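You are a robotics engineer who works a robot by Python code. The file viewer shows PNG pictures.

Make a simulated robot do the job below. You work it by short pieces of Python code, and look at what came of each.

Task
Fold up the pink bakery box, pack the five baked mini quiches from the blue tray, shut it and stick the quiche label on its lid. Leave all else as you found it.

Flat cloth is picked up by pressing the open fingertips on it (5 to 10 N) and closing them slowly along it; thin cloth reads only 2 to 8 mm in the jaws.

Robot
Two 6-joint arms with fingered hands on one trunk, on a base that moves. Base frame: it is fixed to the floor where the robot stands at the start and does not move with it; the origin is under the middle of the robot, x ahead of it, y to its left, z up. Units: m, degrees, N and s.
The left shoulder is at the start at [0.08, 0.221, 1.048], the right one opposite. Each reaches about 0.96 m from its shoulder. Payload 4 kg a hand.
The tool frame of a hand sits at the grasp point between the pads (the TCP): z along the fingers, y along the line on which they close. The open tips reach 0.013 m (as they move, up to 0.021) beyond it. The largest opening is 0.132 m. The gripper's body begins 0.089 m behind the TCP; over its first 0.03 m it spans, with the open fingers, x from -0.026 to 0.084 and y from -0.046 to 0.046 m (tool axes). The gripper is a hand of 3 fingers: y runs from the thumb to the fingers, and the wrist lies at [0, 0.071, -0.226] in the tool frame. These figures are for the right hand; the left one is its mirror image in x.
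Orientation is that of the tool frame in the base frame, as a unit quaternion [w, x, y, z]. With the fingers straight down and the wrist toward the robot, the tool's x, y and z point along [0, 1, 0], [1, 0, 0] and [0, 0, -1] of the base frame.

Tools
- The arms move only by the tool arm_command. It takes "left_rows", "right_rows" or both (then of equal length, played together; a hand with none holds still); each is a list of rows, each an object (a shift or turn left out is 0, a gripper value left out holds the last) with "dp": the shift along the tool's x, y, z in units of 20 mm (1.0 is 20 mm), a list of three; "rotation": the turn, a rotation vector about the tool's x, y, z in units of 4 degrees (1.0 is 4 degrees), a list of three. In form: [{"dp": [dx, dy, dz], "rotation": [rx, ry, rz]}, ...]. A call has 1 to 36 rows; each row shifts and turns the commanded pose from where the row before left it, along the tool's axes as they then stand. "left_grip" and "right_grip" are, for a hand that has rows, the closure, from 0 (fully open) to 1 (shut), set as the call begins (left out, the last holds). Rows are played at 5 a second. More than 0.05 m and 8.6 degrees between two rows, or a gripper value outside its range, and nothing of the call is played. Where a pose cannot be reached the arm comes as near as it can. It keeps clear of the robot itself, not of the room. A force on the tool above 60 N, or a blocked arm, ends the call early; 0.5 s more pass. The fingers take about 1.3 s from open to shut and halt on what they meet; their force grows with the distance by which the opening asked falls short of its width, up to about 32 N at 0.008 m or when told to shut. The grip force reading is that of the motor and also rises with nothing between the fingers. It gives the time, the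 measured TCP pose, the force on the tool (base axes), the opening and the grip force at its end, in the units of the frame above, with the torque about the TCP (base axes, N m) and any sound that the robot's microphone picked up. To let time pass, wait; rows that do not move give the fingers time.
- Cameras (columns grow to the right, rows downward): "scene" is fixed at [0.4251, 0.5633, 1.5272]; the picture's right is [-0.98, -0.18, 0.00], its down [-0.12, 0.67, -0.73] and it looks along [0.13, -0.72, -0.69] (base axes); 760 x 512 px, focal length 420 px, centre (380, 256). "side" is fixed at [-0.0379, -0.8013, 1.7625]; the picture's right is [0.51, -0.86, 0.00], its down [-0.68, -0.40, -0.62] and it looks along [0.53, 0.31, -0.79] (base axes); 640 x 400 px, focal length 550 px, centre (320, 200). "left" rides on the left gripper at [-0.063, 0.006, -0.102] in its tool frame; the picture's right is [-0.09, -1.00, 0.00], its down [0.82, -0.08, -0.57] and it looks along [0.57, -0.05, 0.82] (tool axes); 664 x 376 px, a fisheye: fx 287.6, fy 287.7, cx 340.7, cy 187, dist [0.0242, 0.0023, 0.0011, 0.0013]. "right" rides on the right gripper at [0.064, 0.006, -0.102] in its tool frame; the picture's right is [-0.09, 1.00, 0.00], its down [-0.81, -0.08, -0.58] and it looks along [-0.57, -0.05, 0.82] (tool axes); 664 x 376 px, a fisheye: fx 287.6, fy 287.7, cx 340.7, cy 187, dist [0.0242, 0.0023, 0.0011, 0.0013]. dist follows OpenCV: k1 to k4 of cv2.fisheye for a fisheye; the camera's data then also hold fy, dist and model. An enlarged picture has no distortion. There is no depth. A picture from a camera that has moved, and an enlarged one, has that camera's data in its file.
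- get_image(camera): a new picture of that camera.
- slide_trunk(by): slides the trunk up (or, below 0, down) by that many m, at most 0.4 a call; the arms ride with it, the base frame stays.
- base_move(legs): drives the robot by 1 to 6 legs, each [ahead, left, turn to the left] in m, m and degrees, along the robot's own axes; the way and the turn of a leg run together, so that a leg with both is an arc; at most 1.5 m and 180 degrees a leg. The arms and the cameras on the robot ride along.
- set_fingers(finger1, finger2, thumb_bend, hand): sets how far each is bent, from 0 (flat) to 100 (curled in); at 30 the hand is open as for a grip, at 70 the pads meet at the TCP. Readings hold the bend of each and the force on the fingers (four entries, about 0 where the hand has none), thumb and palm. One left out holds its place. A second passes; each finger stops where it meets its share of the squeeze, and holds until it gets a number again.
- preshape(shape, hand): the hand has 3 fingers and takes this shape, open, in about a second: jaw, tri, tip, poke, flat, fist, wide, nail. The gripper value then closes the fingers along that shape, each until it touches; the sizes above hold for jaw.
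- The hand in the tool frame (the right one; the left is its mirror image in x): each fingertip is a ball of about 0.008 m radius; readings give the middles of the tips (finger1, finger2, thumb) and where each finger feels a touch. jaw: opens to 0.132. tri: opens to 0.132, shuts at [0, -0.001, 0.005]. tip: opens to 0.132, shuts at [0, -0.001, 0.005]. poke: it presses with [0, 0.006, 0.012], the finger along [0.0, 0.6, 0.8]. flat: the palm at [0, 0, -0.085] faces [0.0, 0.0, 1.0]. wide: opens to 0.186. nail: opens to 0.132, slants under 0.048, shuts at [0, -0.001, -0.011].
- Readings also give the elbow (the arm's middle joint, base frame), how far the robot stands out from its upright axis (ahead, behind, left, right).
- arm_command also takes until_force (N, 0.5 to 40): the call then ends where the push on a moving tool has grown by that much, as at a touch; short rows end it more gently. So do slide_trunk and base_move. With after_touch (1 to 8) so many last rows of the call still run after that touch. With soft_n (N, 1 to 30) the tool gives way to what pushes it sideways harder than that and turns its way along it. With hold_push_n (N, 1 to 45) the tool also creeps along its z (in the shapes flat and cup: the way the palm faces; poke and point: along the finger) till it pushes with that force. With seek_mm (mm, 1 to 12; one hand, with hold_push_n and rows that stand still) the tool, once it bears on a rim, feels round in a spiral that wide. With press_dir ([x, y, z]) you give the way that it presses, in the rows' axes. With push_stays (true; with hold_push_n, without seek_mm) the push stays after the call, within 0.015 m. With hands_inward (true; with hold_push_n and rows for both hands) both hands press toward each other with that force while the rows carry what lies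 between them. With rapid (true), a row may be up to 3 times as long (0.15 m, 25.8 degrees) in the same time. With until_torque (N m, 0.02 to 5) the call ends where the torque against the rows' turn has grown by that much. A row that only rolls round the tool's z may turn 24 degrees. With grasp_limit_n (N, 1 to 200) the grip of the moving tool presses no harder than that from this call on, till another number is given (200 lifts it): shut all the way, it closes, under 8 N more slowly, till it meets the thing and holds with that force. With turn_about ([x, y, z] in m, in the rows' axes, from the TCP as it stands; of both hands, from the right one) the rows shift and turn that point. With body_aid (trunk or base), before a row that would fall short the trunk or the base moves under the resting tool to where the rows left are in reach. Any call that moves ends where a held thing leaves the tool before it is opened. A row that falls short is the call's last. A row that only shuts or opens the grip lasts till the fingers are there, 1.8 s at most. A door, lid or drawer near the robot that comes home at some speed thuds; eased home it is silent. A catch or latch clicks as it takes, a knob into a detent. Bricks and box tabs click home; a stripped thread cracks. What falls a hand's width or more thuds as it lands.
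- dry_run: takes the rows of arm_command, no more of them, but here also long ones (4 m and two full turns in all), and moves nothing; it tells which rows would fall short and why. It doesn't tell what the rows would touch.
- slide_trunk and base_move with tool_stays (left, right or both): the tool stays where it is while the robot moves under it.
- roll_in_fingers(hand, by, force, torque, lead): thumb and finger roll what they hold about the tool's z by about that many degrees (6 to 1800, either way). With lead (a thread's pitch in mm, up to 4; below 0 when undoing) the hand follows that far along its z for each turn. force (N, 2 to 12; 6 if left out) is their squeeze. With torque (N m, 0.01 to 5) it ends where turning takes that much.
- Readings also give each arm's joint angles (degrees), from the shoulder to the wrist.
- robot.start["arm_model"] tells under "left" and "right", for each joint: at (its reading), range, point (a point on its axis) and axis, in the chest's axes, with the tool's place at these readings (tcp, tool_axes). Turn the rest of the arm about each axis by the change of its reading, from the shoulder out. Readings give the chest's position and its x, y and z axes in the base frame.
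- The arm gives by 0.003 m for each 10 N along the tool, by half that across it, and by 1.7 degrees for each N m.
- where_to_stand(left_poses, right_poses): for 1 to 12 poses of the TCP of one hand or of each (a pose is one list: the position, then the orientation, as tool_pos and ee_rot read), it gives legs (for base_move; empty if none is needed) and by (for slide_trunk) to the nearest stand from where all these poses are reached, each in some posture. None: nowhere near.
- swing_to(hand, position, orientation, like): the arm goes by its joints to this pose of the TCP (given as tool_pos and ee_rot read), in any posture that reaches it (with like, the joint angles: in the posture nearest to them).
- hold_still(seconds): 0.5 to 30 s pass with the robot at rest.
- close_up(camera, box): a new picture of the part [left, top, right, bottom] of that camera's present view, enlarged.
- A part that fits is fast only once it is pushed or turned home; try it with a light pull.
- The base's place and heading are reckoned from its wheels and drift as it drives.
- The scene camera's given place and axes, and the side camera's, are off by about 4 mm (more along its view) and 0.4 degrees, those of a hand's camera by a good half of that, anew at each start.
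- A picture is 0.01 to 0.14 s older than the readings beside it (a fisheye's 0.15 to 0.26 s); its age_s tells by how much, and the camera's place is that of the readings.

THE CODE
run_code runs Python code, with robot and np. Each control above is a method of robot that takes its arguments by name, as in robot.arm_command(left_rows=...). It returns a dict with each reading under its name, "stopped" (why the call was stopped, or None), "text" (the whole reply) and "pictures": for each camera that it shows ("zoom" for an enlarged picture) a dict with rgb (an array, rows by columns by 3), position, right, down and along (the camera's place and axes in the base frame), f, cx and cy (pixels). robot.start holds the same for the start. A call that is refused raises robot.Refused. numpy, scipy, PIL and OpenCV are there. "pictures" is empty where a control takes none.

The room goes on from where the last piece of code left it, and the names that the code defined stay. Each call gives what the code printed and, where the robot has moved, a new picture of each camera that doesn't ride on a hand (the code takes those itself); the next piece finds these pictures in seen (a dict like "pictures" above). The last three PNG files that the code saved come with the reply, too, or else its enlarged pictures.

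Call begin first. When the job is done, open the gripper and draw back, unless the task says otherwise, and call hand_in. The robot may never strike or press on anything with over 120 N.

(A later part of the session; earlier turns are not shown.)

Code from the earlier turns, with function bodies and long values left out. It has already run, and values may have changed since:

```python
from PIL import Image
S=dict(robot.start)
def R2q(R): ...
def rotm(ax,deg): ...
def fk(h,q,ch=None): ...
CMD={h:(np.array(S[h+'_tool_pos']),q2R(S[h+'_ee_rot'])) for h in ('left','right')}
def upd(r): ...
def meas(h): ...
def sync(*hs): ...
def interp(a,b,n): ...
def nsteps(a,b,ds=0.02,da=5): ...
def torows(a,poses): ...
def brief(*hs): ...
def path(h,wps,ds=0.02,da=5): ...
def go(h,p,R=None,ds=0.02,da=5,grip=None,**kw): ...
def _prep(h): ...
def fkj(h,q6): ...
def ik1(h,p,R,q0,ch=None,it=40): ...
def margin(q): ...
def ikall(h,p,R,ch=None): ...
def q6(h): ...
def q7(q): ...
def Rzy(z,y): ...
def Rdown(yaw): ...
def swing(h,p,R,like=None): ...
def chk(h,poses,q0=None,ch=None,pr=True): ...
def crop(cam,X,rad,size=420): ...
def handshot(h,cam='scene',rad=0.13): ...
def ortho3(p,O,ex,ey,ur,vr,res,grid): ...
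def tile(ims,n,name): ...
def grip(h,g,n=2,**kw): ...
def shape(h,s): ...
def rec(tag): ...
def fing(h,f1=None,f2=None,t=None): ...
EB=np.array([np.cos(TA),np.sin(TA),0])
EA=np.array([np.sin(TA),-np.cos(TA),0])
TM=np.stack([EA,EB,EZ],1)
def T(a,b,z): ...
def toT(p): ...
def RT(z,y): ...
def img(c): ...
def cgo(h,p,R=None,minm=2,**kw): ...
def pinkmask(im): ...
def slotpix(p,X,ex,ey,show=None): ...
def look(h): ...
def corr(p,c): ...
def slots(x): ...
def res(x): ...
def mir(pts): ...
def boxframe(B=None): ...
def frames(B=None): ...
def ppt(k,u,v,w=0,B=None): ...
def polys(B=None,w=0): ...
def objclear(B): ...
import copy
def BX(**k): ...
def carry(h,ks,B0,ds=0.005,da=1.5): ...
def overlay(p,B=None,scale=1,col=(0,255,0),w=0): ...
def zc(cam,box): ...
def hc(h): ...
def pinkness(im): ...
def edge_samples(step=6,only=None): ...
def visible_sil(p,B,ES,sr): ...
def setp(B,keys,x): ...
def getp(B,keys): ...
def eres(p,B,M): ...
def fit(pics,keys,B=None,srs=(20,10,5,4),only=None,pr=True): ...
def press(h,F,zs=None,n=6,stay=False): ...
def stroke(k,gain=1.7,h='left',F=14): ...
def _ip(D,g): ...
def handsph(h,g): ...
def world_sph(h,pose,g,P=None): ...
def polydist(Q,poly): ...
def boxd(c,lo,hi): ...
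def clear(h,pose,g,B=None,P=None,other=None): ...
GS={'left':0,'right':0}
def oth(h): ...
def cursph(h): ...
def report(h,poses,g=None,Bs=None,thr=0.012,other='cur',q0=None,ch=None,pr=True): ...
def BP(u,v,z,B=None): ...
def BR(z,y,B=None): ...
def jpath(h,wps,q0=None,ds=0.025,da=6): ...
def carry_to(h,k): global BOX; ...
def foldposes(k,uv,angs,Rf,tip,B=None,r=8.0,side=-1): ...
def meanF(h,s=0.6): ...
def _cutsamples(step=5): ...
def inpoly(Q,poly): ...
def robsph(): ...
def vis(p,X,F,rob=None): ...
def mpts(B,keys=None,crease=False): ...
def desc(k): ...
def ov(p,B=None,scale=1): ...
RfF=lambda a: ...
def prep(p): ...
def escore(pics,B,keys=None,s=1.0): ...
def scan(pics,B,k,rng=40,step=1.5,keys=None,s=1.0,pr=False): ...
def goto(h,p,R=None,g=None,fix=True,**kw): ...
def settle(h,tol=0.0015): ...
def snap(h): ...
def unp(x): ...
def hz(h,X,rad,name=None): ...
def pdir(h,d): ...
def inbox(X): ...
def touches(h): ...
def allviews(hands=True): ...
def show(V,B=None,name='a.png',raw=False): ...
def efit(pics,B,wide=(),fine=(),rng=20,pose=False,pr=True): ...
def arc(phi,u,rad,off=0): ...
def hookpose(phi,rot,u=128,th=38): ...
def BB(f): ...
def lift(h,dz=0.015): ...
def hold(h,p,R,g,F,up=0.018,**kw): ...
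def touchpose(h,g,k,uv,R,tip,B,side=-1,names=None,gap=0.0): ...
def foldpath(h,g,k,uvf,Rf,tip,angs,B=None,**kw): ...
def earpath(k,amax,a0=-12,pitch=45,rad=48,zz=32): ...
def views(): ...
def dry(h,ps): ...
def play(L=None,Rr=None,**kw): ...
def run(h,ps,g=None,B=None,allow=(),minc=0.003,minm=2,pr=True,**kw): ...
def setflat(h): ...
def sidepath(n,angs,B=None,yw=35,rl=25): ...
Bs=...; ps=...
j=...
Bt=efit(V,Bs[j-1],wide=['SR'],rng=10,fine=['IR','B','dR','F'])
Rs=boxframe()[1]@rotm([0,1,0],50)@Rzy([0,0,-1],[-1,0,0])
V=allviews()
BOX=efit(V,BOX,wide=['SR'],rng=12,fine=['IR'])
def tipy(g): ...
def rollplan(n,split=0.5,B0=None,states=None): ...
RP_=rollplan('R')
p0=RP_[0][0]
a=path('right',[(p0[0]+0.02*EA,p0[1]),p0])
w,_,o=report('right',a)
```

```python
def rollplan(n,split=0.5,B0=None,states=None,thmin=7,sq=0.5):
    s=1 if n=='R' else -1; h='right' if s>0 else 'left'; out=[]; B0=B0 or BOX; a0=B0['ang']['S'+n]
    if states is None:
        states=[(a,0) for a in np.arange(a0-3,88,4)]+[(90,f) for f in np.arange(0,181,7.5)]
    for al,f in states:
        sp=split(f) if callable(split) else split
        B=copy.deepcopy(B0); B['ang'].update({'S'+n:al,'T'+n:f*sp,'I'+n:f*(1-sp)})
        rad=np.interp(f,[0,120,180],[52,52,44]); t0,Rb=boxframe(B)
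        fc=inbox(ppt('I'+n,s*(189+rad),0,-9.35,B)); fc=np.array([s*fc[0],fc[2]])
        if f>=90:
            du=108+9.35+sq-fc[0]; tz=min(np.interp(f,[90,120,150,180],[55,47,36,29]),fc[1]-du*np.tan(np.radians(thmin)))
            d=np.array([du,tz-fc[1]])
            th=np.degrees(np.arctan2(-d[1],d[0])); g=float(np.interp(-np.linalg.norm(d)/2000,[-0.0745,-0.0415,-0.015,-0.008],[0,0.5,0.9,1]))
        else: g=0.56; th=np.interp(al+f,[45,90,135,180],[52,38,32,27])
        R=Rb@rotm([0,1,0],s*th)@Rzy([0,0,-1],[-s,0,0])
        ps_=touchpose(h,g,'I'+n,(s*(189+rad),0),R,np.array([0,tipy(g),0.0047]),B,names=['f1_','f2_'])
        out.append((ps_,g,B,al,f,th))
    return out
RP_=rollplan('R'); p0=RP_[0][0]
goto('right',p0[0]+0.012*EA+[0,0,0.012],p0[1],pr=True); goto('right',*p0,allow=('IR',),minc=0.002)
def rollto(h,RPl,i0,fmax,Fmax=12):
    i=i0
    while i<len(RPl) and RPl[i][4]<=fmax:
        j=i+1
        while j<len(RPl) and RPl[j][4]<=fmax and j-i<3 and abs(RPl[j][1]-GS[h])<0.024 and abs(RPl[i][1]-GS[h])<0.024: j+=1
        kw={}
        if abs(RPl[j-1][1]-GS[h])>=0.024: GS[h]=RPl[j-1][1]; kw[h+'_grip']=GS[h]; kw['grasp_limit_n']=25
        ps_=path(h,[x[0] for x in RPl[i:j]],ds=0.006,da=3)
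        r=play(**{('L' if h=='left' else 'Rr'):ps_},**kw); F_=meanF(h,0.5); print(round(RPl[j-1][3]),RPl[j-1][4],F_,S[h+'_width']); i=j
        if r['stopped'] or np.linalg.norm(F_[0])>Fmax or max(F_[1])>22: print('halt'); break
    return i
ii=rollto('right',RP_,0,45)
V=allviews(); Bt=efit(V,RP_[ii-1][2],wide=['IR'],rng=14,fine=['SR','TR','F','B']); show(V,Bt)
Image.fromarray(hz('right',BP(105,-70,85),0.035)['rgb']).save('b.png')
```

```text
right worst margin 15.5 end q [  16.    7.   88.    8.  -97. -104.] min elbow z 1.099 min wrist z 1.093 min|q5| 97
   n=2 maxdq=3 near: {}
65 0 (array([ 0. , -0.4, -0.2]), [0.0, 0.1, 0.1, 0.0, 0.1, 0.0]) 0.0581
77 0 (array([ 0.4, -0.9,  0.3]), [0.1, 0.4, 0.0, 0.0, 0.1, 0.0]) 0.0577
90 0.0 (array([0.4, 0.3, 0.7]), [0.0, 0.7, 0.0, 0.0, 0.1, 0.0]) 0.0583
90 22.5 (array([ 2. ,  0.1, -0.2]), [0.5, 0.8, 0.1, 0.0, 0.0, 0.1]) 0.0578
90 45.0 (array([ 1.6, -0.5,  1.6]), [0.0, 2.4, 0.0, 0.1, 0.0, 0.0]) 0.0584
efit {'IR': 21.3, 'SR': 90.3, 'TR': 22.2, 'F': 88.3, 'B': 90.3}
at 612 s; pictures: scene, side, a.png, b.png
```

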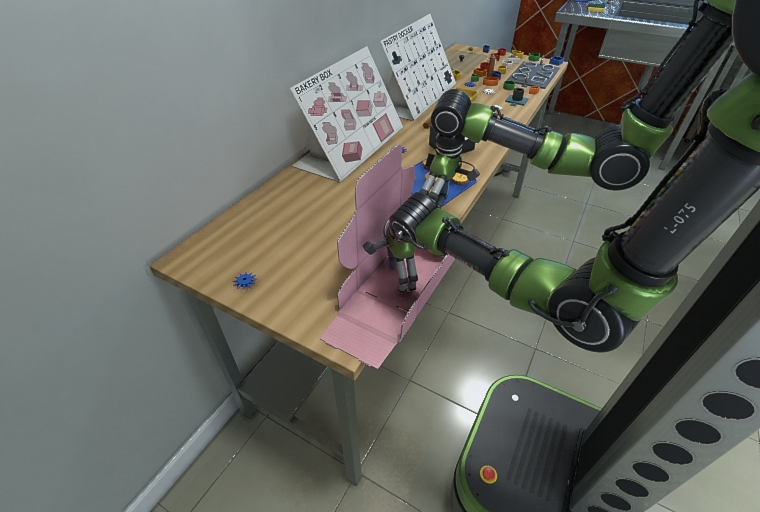

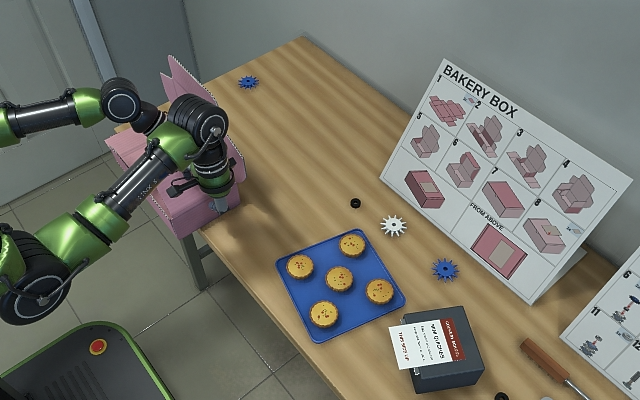

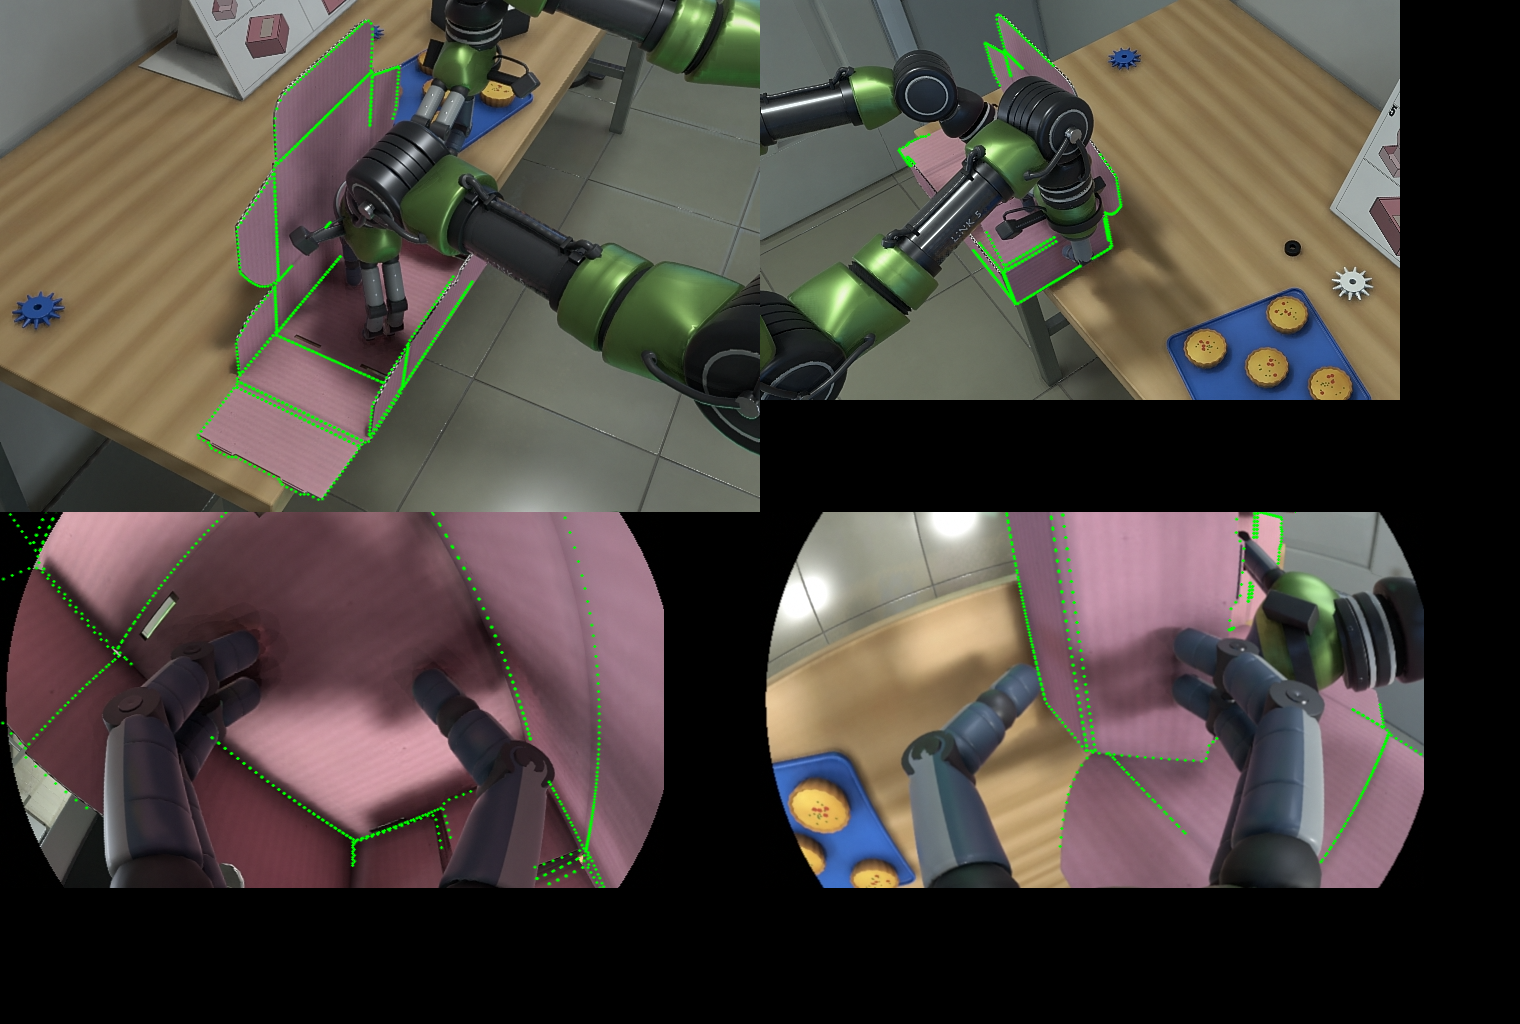

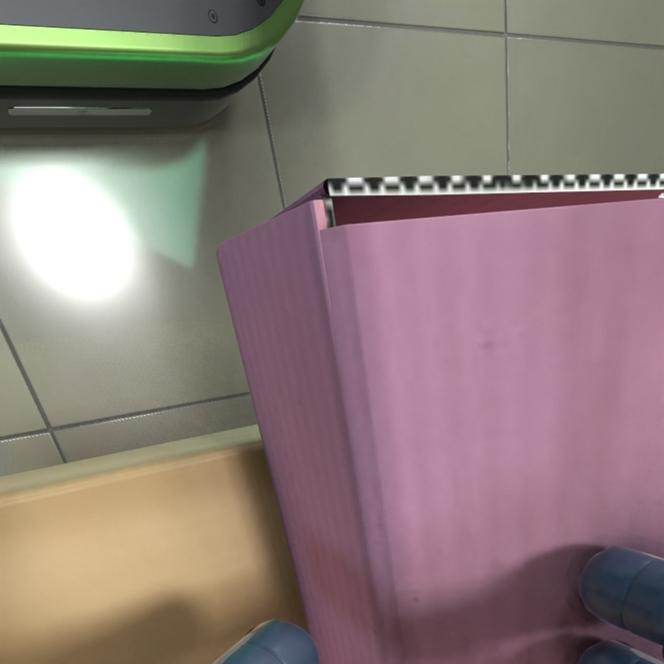

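```python
ii=rollto('right',RP_,ii,120)
V=allviews(); Bt=efit(V,RP_[ii-1][2],wide=['IR'],rng=14,fine=['SR','TR','F','B']); show(V,Bt); print(touches('right'))
tile([hz('right',BP(95,-70,70),0.03)['rgb'],hz('right',BP(95,70,70),0.04)['rgb']],2,'b.png')
```

```text
90 67.5 (array([0.9, 0.5, 1.7]), [1.6, 0.0, 0.0, 0.1, 0.0, 0.0]) 0.0586
90 90.0 (array([0.8, 1.1, 1.9]), [1.3, 0.4, 0.1, 0.1, 0.1, 0.1]) 0.0582
90 97.5 (array([ 0.2, -0.6,  1.9]), [1.6, 0.1, 0.0, 0.1, 0.0, 0.0]) 0.058
90 105.0 (array([-0.1, -0.6,  1.9]), [0.3, 1.1, 0.1, 0.0, 0.0, 0.1]) 0.0553
90 112.5 (array([-0.4,  0.3,  1.1]), [0.3, 1.0, 0.0, 0.0, 0.0, 0.0]) 0.0541
90 120.0 (array([ 2.7, -0.3,  2.2]), [0.7, 0.5, 0.1, 0.0, 2.1, 0.0]) 0.0469
efit {'IR': 57.3, 'SR': 92.3, 'TR': 58.0, 'F': 90.0, 'B': 90.3}
[array([ 54.5, -12.2,  50.3]), array([53.7, 10.7, 51.6]), array([109. ,   2.1,  48.2])]
at 624 s; pictures: scene, side, a.png, b.png
```

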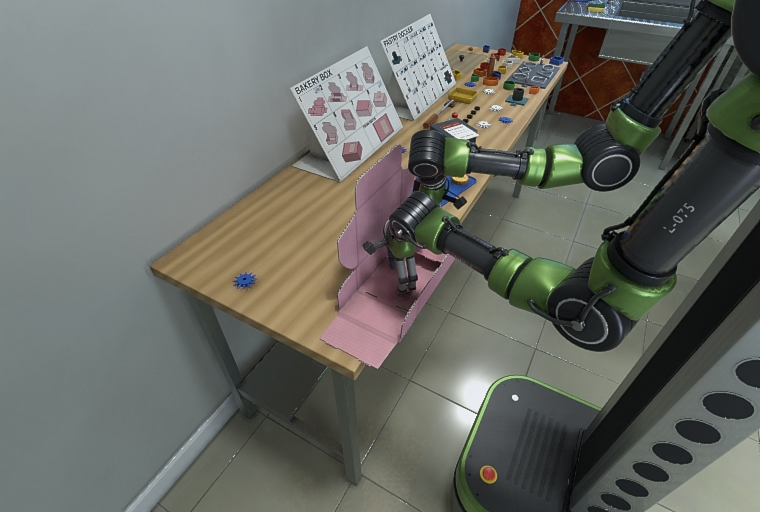

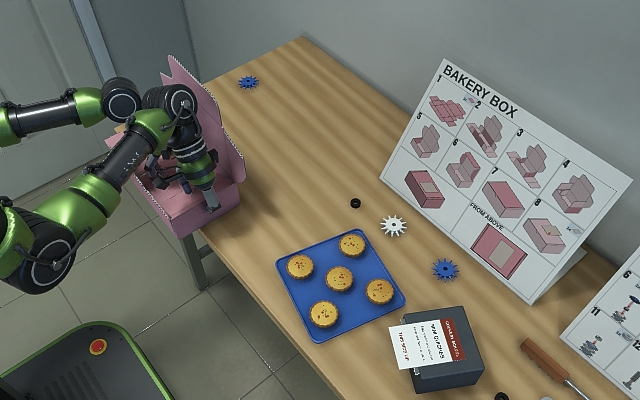

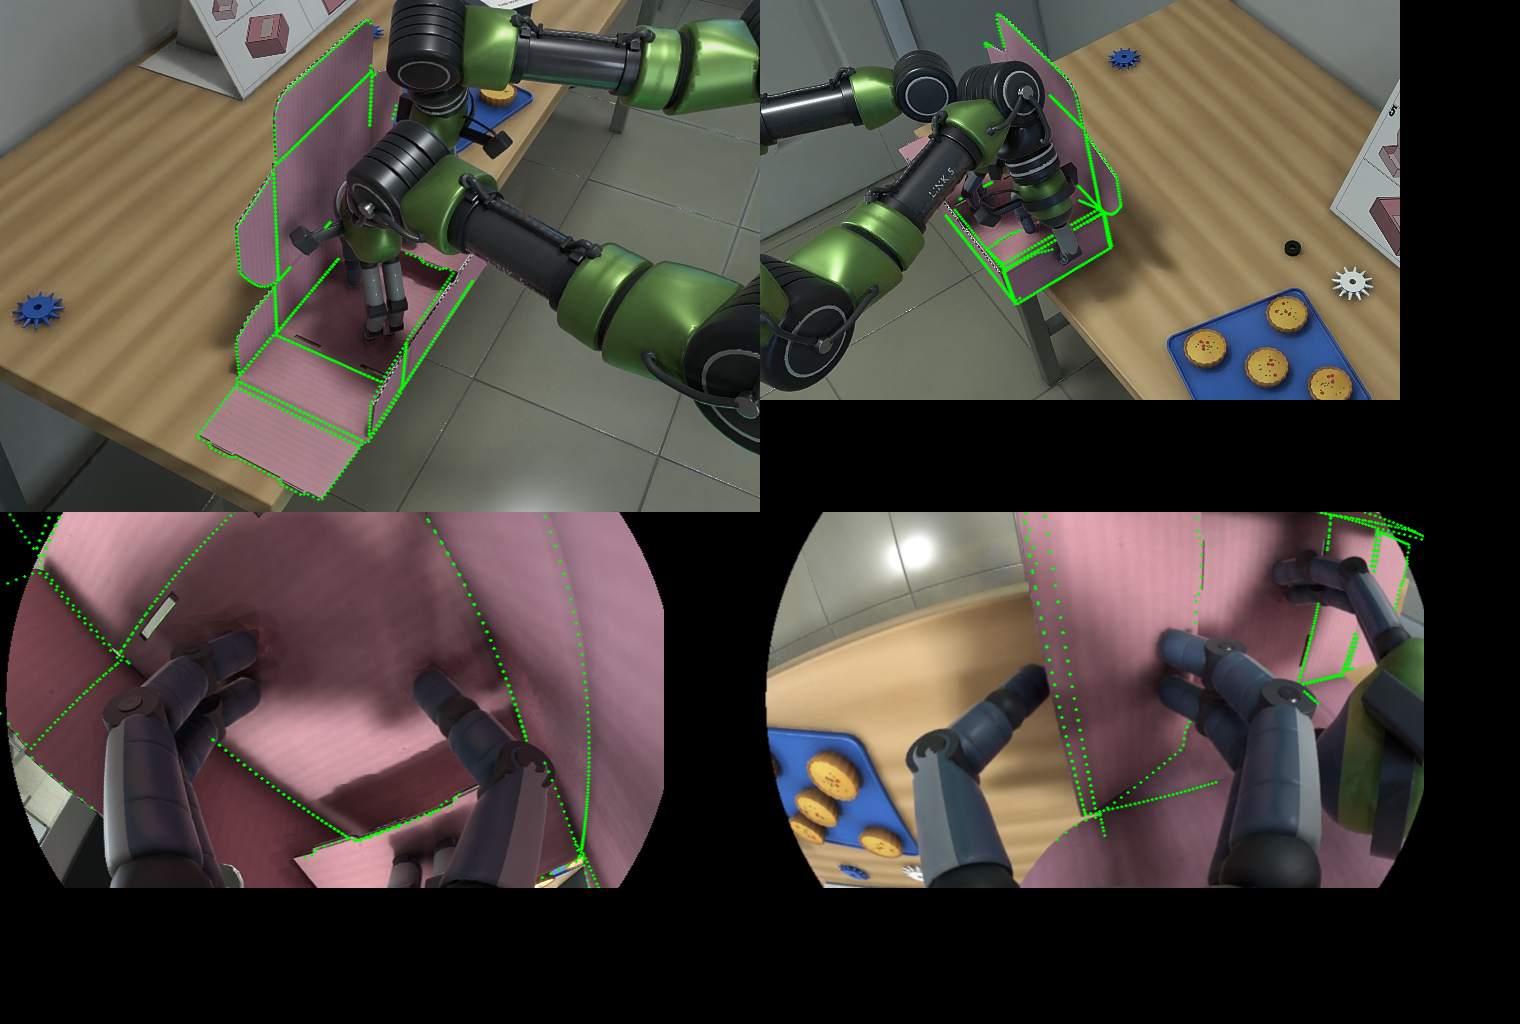

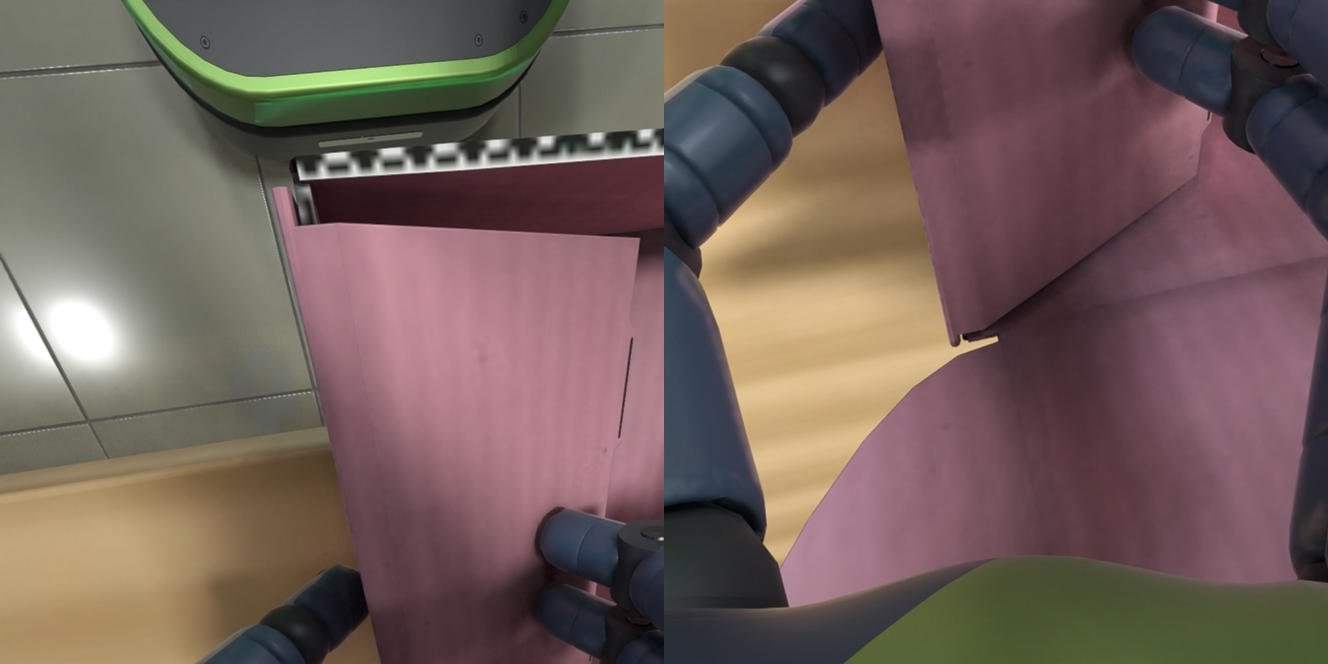

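```python
ii=rollto('right',RP_,ii,180)
print(S['text'])
V=allviews(); Bt=efit(V,RP_[ii-1][2],fine=['IR','SR','F','B']); show(V,Bt); print(touches('right'))
tile([hz('right',BP(95,-60,50),0.04)['rgb'],hz('left',BP(100,-30,15),0.05)['rgb']],2,'b.png')
```

```text
90 127.5 (array([2.1, 0. , 1.5]), [0.4, 0.8, 0.0, 0.0, 1.9, 0.1]) 0.0432
90 135.0 (array([1.1, 0.5, 3.5]), [1.1, 1.1, 0.0, 0.0, 1.1, 0.0]) 0.0393
90 142.5 (array([-0.1, -0.3,  2.1]), [1.5, 1.4, 0.1, 0.1, 2.2, 0.0]) 0.0368
90 150.0 (array([1. , 0.2, 3.4]), [0.7, 1.4, 0.0, 0.0, 2.1, 0.0]) 0.0296
90 157.5 (array([ 1.2, -0.7,  2.7]), [0.8, 1.0, 0.0, 0.1, 1.8, 0.1]) 0.0256
90 165.0 (array([-0.1, -0.3,  3.7]), [6.1, 6.1, 0.0, 0.1, 11.5, 0.0]) 0.0242
90 172.5 (array([-4. , -0.6,  5.4]), [12.5, 12.1, 0.0, 0.0, 18.9, 0.1]) 0.023
90 180.0 (array([-8.1, -0.7,  7. ]), [14.0, 13.4, 0.0, 0.0, 17.7, 0.0]) 0.0229
clock: 635.3
left_tool_pos: [0.4989, -0.1204, 0.8177]
left_ee_rot: [-0.001, -0.241, 0.971, 0.003]
left_wrist_force: [-2.9, -0.9, 23.7]
left_mean force: [-2.91, -0.92, 24.63]
left_still pressing with: 24
left_torque: [0.54, 0.35, 0.12]
left_width: 0.0633
left_grip_force: 0.1
left_shape: jaw
left_bend: [50.0, 51.0, 50.0]
left_finger forces: [7.9, 11.9, 0.0, 0.0, 3.8, 0.1]
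left_fingertips: [[-0.0124, 0.0407, 0.0053], [0.012, 0.0404, 0.0048], [-0.0003, -0.0407, 0.0041]]
left_touch: [[-0.0118, 0.0425, 0.0147], [0.0102, 0.0409, 0.0144], [-0.0008, -0.0446, 0.0143]]
left_joint angles: [-18.3, 1.8, 0.0, 85.9, 19.5, -52.5, 148.7]
left_elbow: [0.2002, 0.1448, 1.0939]
right_tool_pos: [0.4477, -0.2419, 0.8387]
right_ee_rot: [0.013, 0.175, 0.983, 0.061]
right_wrist_force: [2.0, 7.9, 7.0]
right_mean force: [2.74, 7.74, 6.37]
right_torque: [0.17, -0.07, 0.0]
right_width: 0.0229
right_grip_force: 24.7
right_shape: jaw
right_bend: [65.0, 65.0, 64.0]
right_finger forces: [14.0, 13.4, 0.0, 0.0, 17.7, 0.0]
right_fingertips: [[0.0121, 0.0182, 0.0043], [-0.0127, 0.0172, 0.004], [0.0002, -0.0147, 0.0012]]
right_touch: [[0.0121, 0.0128, 0.0047], [-0.0116, 0.0136, 0.0056], [0.0003, -0.0088, 0.0035]]
right_joint angles: [-24.0, 10.9, 0.0, 79.4, -30.5, -103.4, -68.9]
right_elbow: [0.1195, -0.2286, 1.1081]
trunk travel left (down, up): [-0.72, 0.12]
robot x, y, heading: [0.0104, -0.0073, -19.5]
stands out: [0.564, 0.29, 0.312, 0.314]
chest position: [0.0087, -0.0019, 1.4678]
chest axes: [[0.9433, -0.332, 0.0007], [0.332, 0.9433, -0.0007], [-0.0004, 0.0009, 1.0]]
efit {'IR': 98.0, 'SR': 90.5, 'F': 85.3, 'B': 90.3}
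[array([ 87.6, -10.2,  32.6]), array([87.7, 12.2, 32.3]), array([110.3,   2.4,  31.9])]
at 637 s; pictures: scene, side, a.png, b.png
```

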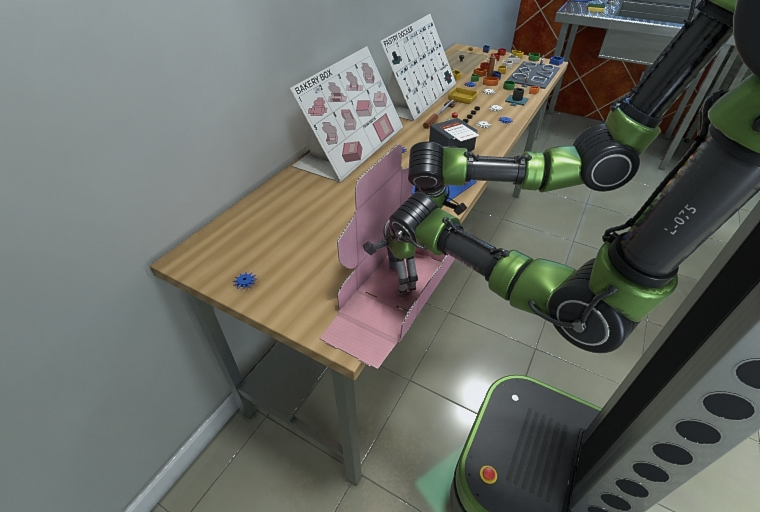

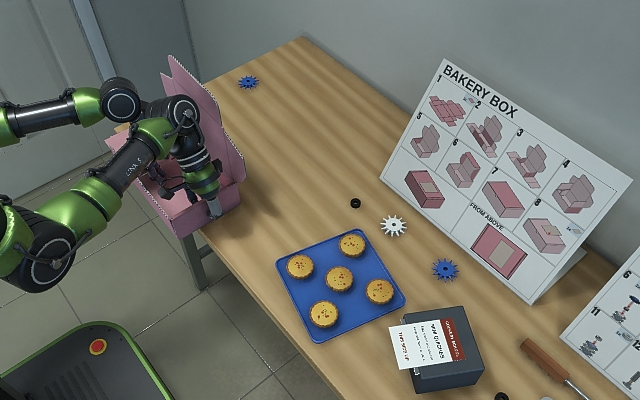

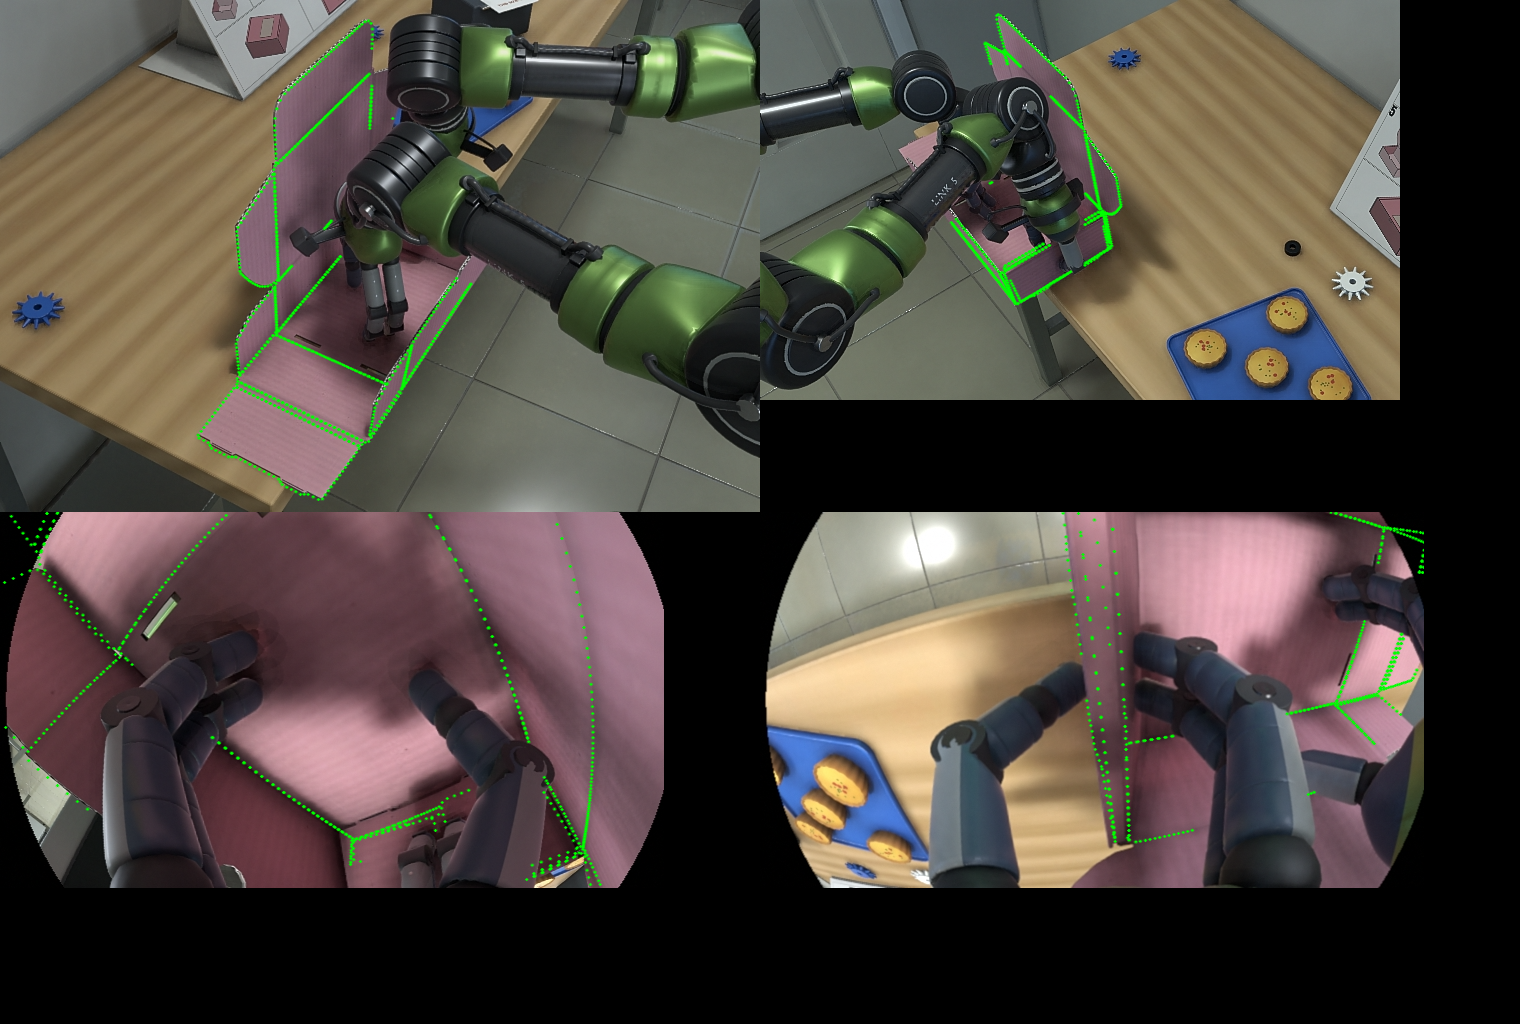

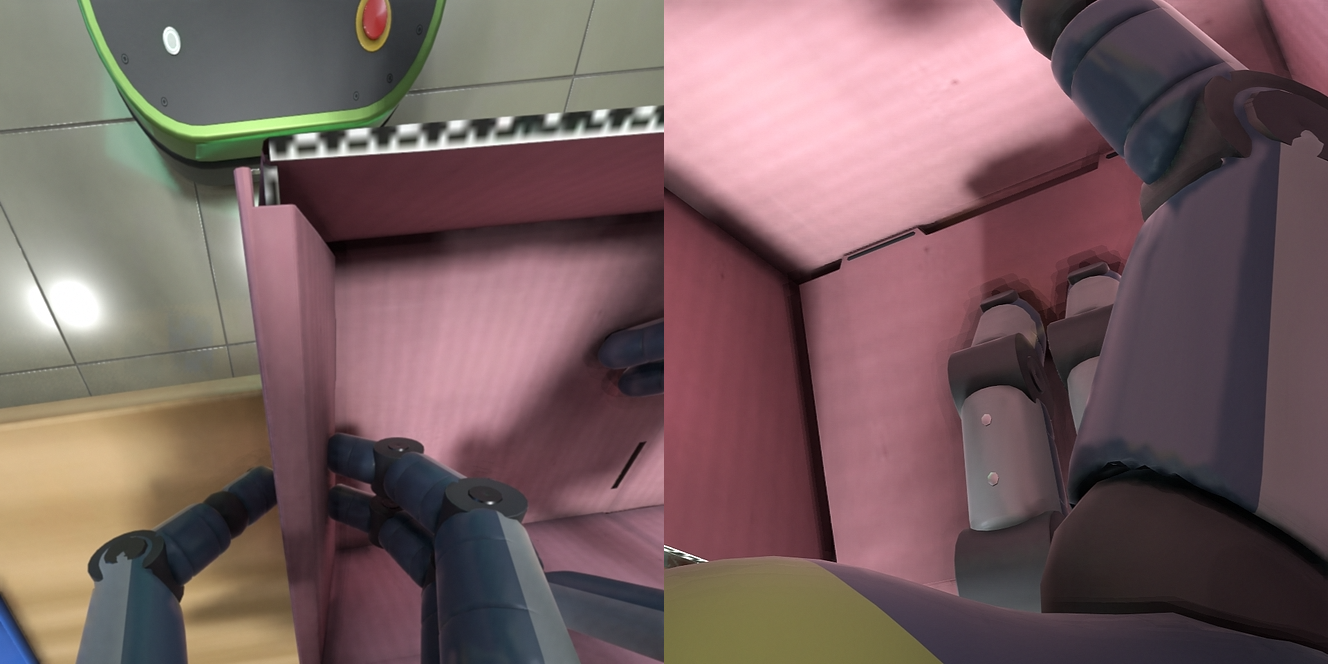

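```python
ex=boxframe()[1][:,0]
for d in ([0,0,0.0015]-0.0015*ex,[0,0,0.0015]-0.001*ex,[0,0,0.0015]+0*ex,[0,0,0.0015]+0*ex):
    r=play(Rr=[(CMD['right'][0]+d,CMD['right'][1])]*2); print(meanF('right'),S['right_width'],touches('right'),S['left_tool_pos'])
z1=hz('left',BP(85,-40,5),0.025)
tile([hz('right',BP(100,-70,65),0.02)['rgb'],z1['rgb']],2,'b.png')
```

```text
(array([-6. ,  0.3,  2.7]), [12.1, 11.9, 0.0, 0.0, 17.6, 0.0]) 0.0228 [array([ 88. , -10.4,  32.5]), array([88.7, 12. , 32.3]), array([109. ,   1.8,  32.4])] [0.4998, -0.1207, 0.8181]
(array([-3.8,  0.9, -0.9]), [11.2, 11.0, 0.0, 0.0, 18.3, 0.0]) 0.0225 [array([88.5, -9.9, 32.7]), array([88.5, 13.1, 32.3]), array([110.9,   1.8,  32. ])] [0.4998, -0.1206, 0.8186]
(array([-3.2,  1. ,  0. ]), [9.7, 9.9, 0.1, 0.1, 17.1, 0.1]) 0.0207 [array([ 90.3, -10.3,  33.2]), array([90.2, 12.4, 33.2]), array([108.9,   1.4,  31.9])] [0.4997, -0.1206, 0.8182]
(array([-1.9,  0.1, -0.7]), [8.9, 9.1, 0.1, 0.0, 16.0, 0.0]) 0.0194 [array([92.7, -9.1, 34.4]), array([92. , 12.7, 34.4]), array([110.5,   1.6,  33.5])] [0.4997, -0.1206, 0.8183]
at 644 s; pictures: scene, side, b.png
```

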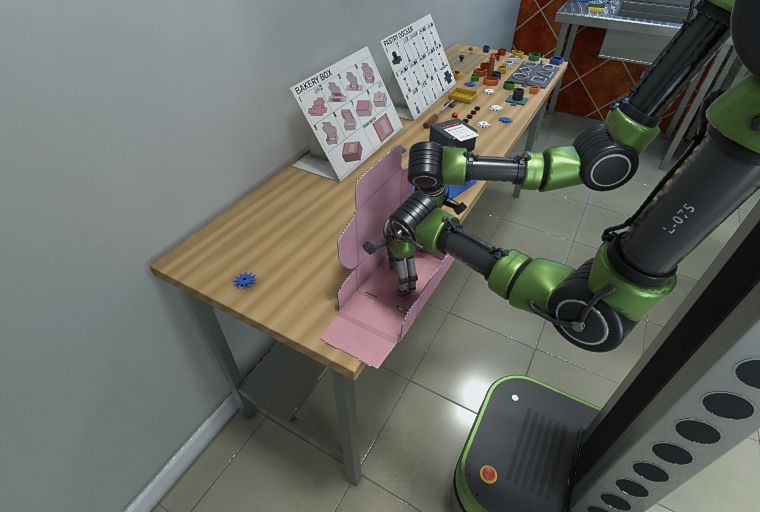

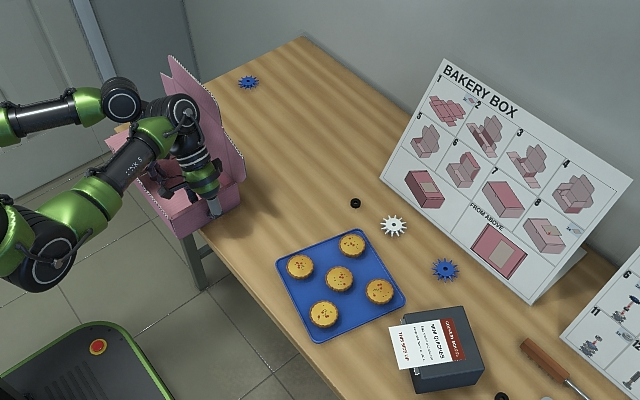

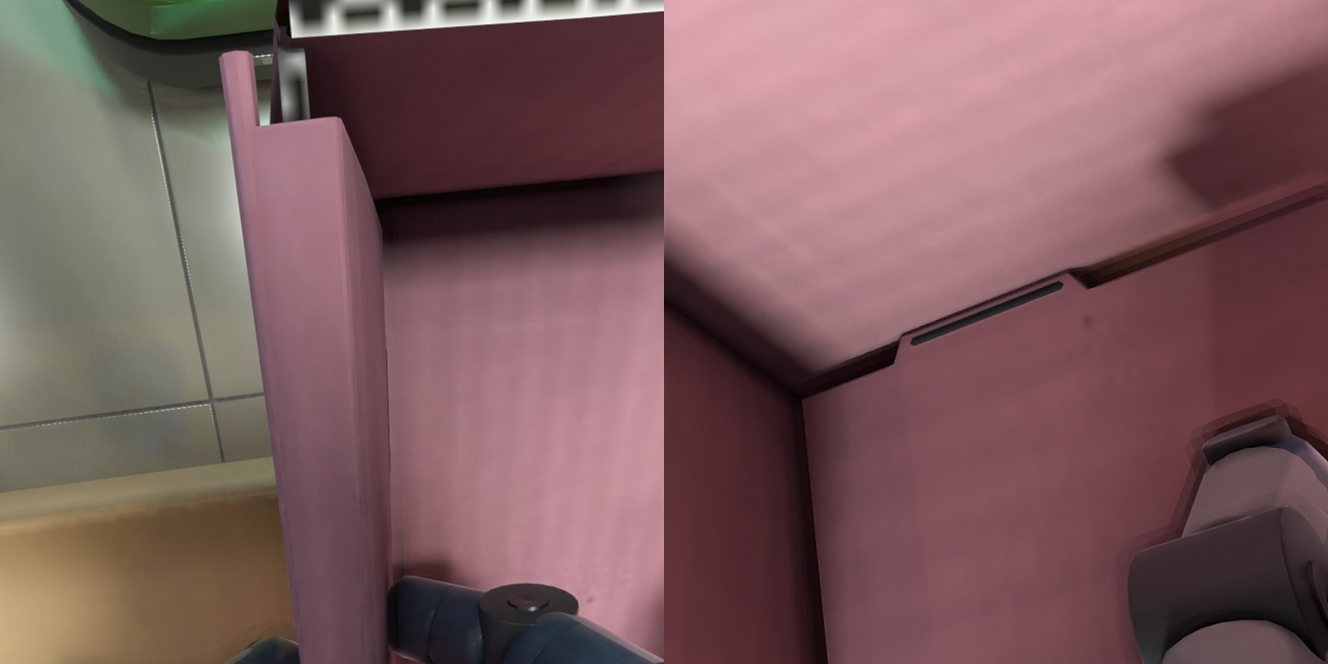

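```python
for k in range(8):
    Fm=TM.T@S.get('right_mean force',S['right_wrist_force'])
    d=np.array([0,0,0.0015])+ex*np.clip(Fm[0]*0.00025+0.0005,-0.001,0.001)
    kw=dict(right_grip=1.0,grasp_limit_n=28) if k==0 else {}
    r=play(Rr=[(CMD['right'][0]+d,CMD['right'][1])]*2,**kw); print(meanF('right'),S['right_width'],touches('right'),S['left_tool_pos'])
    if S['right_width']<0.0105: break
GS['right']=0.92
print([l for l in r['text'].split('\n') if ':' not in l or 'sound' in l])
tile([hz('right',BP(100,-70,65),0.02)['rgb'],hz('left',BP(95,-40,5),0.03)['rgb']],2,'b.png')
```

```text
(array([ 2.8,  1.4, -1.7]), [8.5, 9.5, 0.0, 0.1, 21.0, 0.0]) 0.0123 [array([100.1, -10.7,  36.7]), array([99.6, 12.2, 37.3]), array([108.8,   1.2,  35. ])] [0.4987, -0.1204, 0.8164]
(array([ 1.3, -0.2, -3.8]), [8.9, 9.8, 0.1, 0.1, 19.8, 0.1]) 0.012 [array([100.8, -10.3,  37.4]), array([100.3,  12.7,  37.9]), array([110.7,   1.3,  35.8])] [0.4988, -0.1205, 0.8169]
(array([-1. ,  3.2, -3.2]), [10.0, 11.5, 0.0, 0.0, 19.9, 0.0]) 0.0121 [array([ 99.7, -11. ,  39.7]), array([100.9,  11.5,  38.9]), array([110.3,  -0.1,  37.6])] [0.4998, -0.1205, 0.8173]
(array([-0.8,  0.9, -4.2]), [9.7, 11.3, 0.1, 0.0, 20.4, 0.1]) 0.0121 [array([ 98.7, -10.5,  39.9]), array([99.7, 12.2, 38.4]), array([107.8,   1.4,  36.8])] [0.5002, -0.1218, 0.8192]
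(array([-2.6,  0.9, -4.7]), [10.5, 11.7, 0.1, 0.0, 19.0, 0.0]) 0.0118 [array([ 99.3, -11.1,  40.1]), array([99.1, 12.3, 39.9]), array([108.5,   0.9,  38.6])] [0.5002, -0.1218, 0.8195]
(array([-0.3, -0.2, -7.1]), [9.8, 11.1, 0.0, 0.0, 20.0, 0.0]) 0.0118 [array([ 99.8, -11.9,  41.5]), array([99.4, 11.7, 41.2]), array([108.9,   0.3,  40.5])] [0.5, -0.1208, 0.8196]
(array([-2.3,  1.7, -7.8]), [10.2, 11.6, 0.0, 0.1, 18.6, 0.0]) 0.0114 [array([ 98.9, -10.1,  41.6]), array([99.3, 12. , 41.8]), array([109.8,   0.7,  40.4])] [0.5003, -0.1222, 0.8198]
(array([-2. ,  0.5, -8.3]), [10.1, 11.4, 0.1, 0.0, 18.7, 0.0]) 0.0113 [array([100. , -10.8,  43. ]), array([99.8, 12.4, 43.1]), array([108.9,   0.1,  42.1])] [0.5001, -0.1214, 0.8186]
[]
at 658 s; pictures: scene, side, b.png
```

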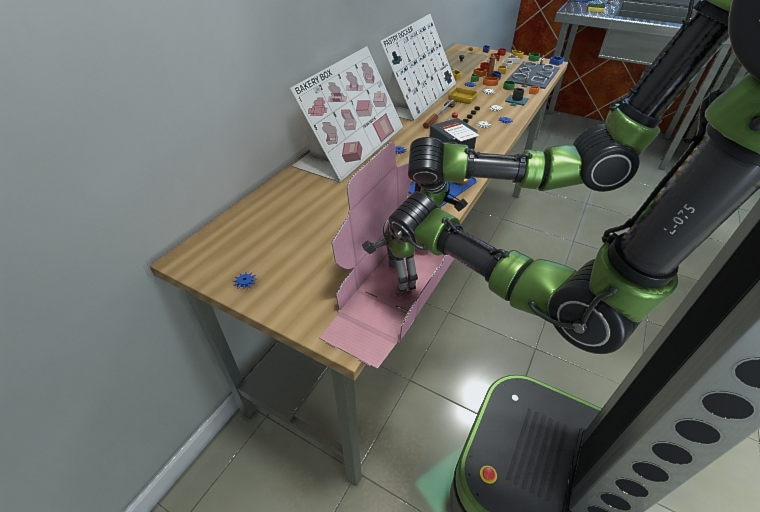

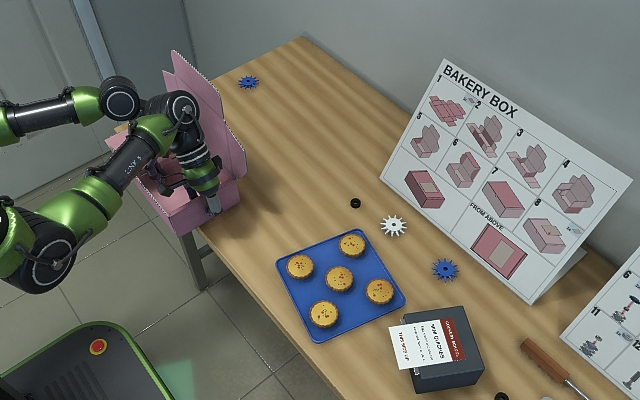

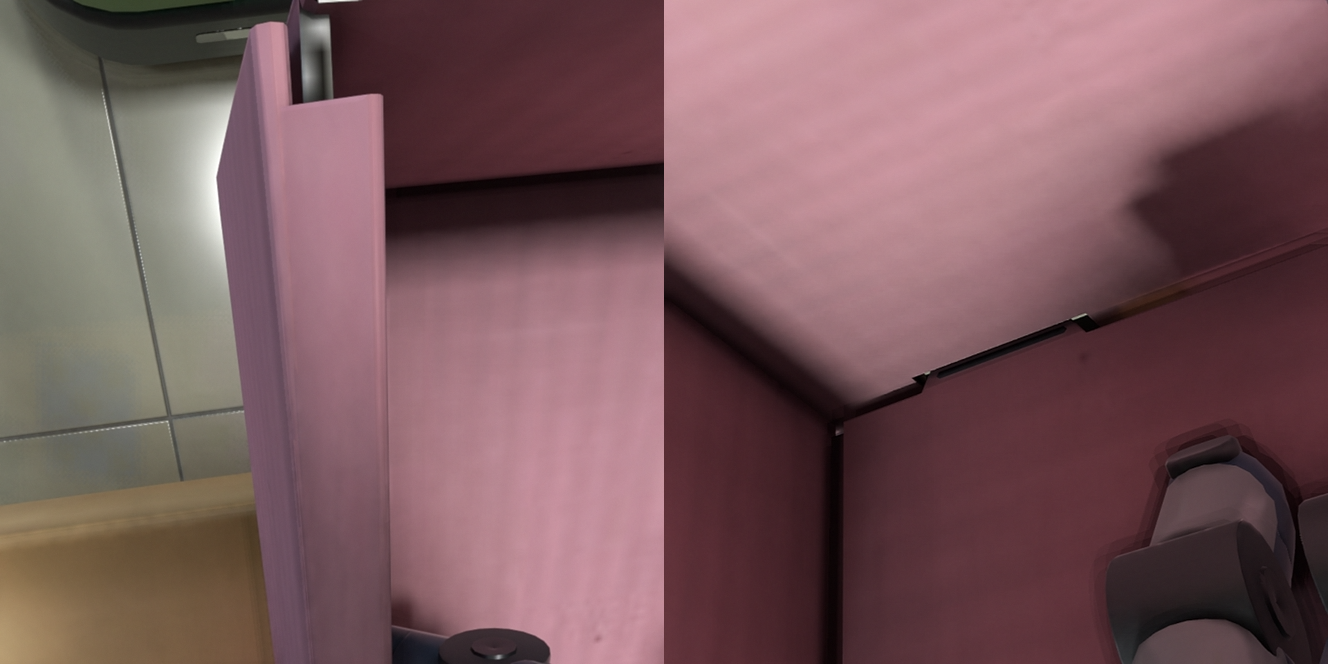

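```python
for k in range(10):
    Fm=TM.T@S.get('right_mean force',S['right_wrist_force'])
    d=np.array([0,0,-0.0015])+ex*np.clip(Fm[0]*0.0002,-0.001,0.001)
    r=play(Rr=[(CMD['right'][0]+d,CMD['right'][1])]*2); F_=meanF('right'); print(F_,S['right_width'],touches('right')[0],S['left_tool_pos'])
    if F_[0][2]>7: break
print(r['text'])
tile([hz('right',BP(100,-70,65),0.02)['rgb'],hz('left',BP(95,-40,5),0.03)['rgb']],2,'b.png')
```

```text
(array([-0.3, -0. , -8.2]), [9.4, 11.2, 0.0, 0.1, 20.1, 0.1]) 0.0114 [ 98.9 -11.1  41.3] [0.5002, -0.1216, 0.8183]
(array([ 0.2, -1.1, -6.3]), [9.4, 11.0, 0.1, 0.1, 20.5, 0.0]) 0.0114 [ 98.6 -10.6  43.8] [0.5004, -0.1221, 0.82]
(array([ 1.1,  0.9, -3.7]), [9.2, 10.7, 0.0, 0.1, 21.4, 0.0]) 0.0114 [ 99.7 -10.9  38.9] [0.5002, -0.122, 0.8193]
(array([ 1.4, -1.8, -3.1]), [9.4, 10.9, 0.0, 0.1, 21.0, 0.0]) 0.0114 [ 98.6 -12.1  39.9] [0.4994, -0.1222, 0.8187]
(array([-0.6, -0. , -1.7]), [9.6, 11.2, 0.0, 0.0, 20.6, 0.0]) 0.0114 [100.2 -11.9  38.4] [0.4995, -0.1222, 0.8182]
(array([ 1.8, -0.9, -1.9]), [9.1, 10.5, 0.0, 0.0, 22.0, 0.0]) 0.0114 [ 98.5 -10.9  38.1] [0.5002, -0.1226, 0.819]
(array([ 0.3, -0.9, -2.1]), [9.5, 11.2, 0.1, 0.0, 21.2, 0.1]) 0.0114 [ 99.7 -10.4  36.5] [0.5001, -0.1223, 0.8185]
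(array([-1. ,  1. , -1.6]), [9.7, 11.7, 0.1, 0.0, 21.3, 0.1]) 0.011 [100.1 -11.6  36.7] [0.4996, -0.1223, 0.8184]
(array([-0.4, -0.4,  0.3]), [9.8, 12.0, 0.0, 0.0, 21.6, 0.0]) 0.011 [ 99.9 -11.5  34.9] [0.4997, -0.1222, 0.8183]
(array([-2.4,  2. ,  0.9]), [10.9, 13.0, 0.1, 0.0, 21.8, 0.0]) 0.011 [ 99.5 -10.8  34.9] [0.5009, -0.1206, 0.8173]
clock: 671.2
left_tool_pos: [0.4997, -0.1223, 0.8183]
left_ee_rot: [-0.001, -0.241, 0.971, 0.001]
left_wrist_force: [-2.6, -0.4, 24.0]
left_still pressing with: 24
left_torque: [0.19, 0.12, 0.03]
left_width: 0.0663
left_grip_force: 0.0
left_shape: jaw
left_bend: [50.0, 50.0, 50.0]
left_finger forces: [7.1, 7.6, 0.0, 0.0, 8.7, 0.0]
left_fingertips: [[-0.0124, 0.0411, 0.0052], [0.0124, 0.0407, 0.0058], [0.0007, -0.0427, 0.0037]]
left_touch: [[-0.0121, 0.0414, 0.0134], [0.0111, 0.0422, 0.0136], [-0.0001, -0.0459, 0.0146]]
left_joint angles: [-18.3, 1.6, 0.0, 86.3, 19.6, -52.4, 148.4]
left_elbow: [0.1981, 0.1499, 1.0939]
right_tool_pos: [0.4457, -0.2445, 0.8403]
right_ee_rot: [0.011, 0.177, 0.982, 0.057]
right_wrist_force: [1.2, 2.0, 0.0]
right_torque: [0.01, 0.01, 0.02]
right_width: 0.011
right_grip_force: 28.5
right_shape: jaw
right_bend: [70.0, 70.0, 67.0]
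right_finger forces: [10.5, 12.8, 0.0, 0.1, 21.8, 0.0]
right_fingertips: [[0.0122, 0.0087, 0.0041], [-0.0117, 0.0095, 0.0031], [0.001, -0.0112, 0.0019]]
right_touch: [[0.012, 0.0044, 0.0034], [-0.011, 0.0041, 0.0026], [-0.0001, -0.0049, 0.0033]]
right_joint angles: [-23.9, 10.7, 0.0, 80.1, -31.0, -103.9, -69.2]
right_elbow: [0.12, -0.2309, 1.1075]
right joints allow a turn about the tool's z of: [20.0, -100.0]
trunk travel left (down, up): [-0.72, 0.12]
robot x, y, heading: [0.0104, -0.0073, -19.5]
stands out: [0.565, 0.29, 0.311, 0.316]
chest position: [0.0109, -0.004, 1.4684]
chest axes: [[0.9432, -0.3321, -0.0005], [0.3321, 0.9432, 0.0002], [0.0004, -0.0004, 1.0]]
at 673 s; pictures: scene, side, b.png
```

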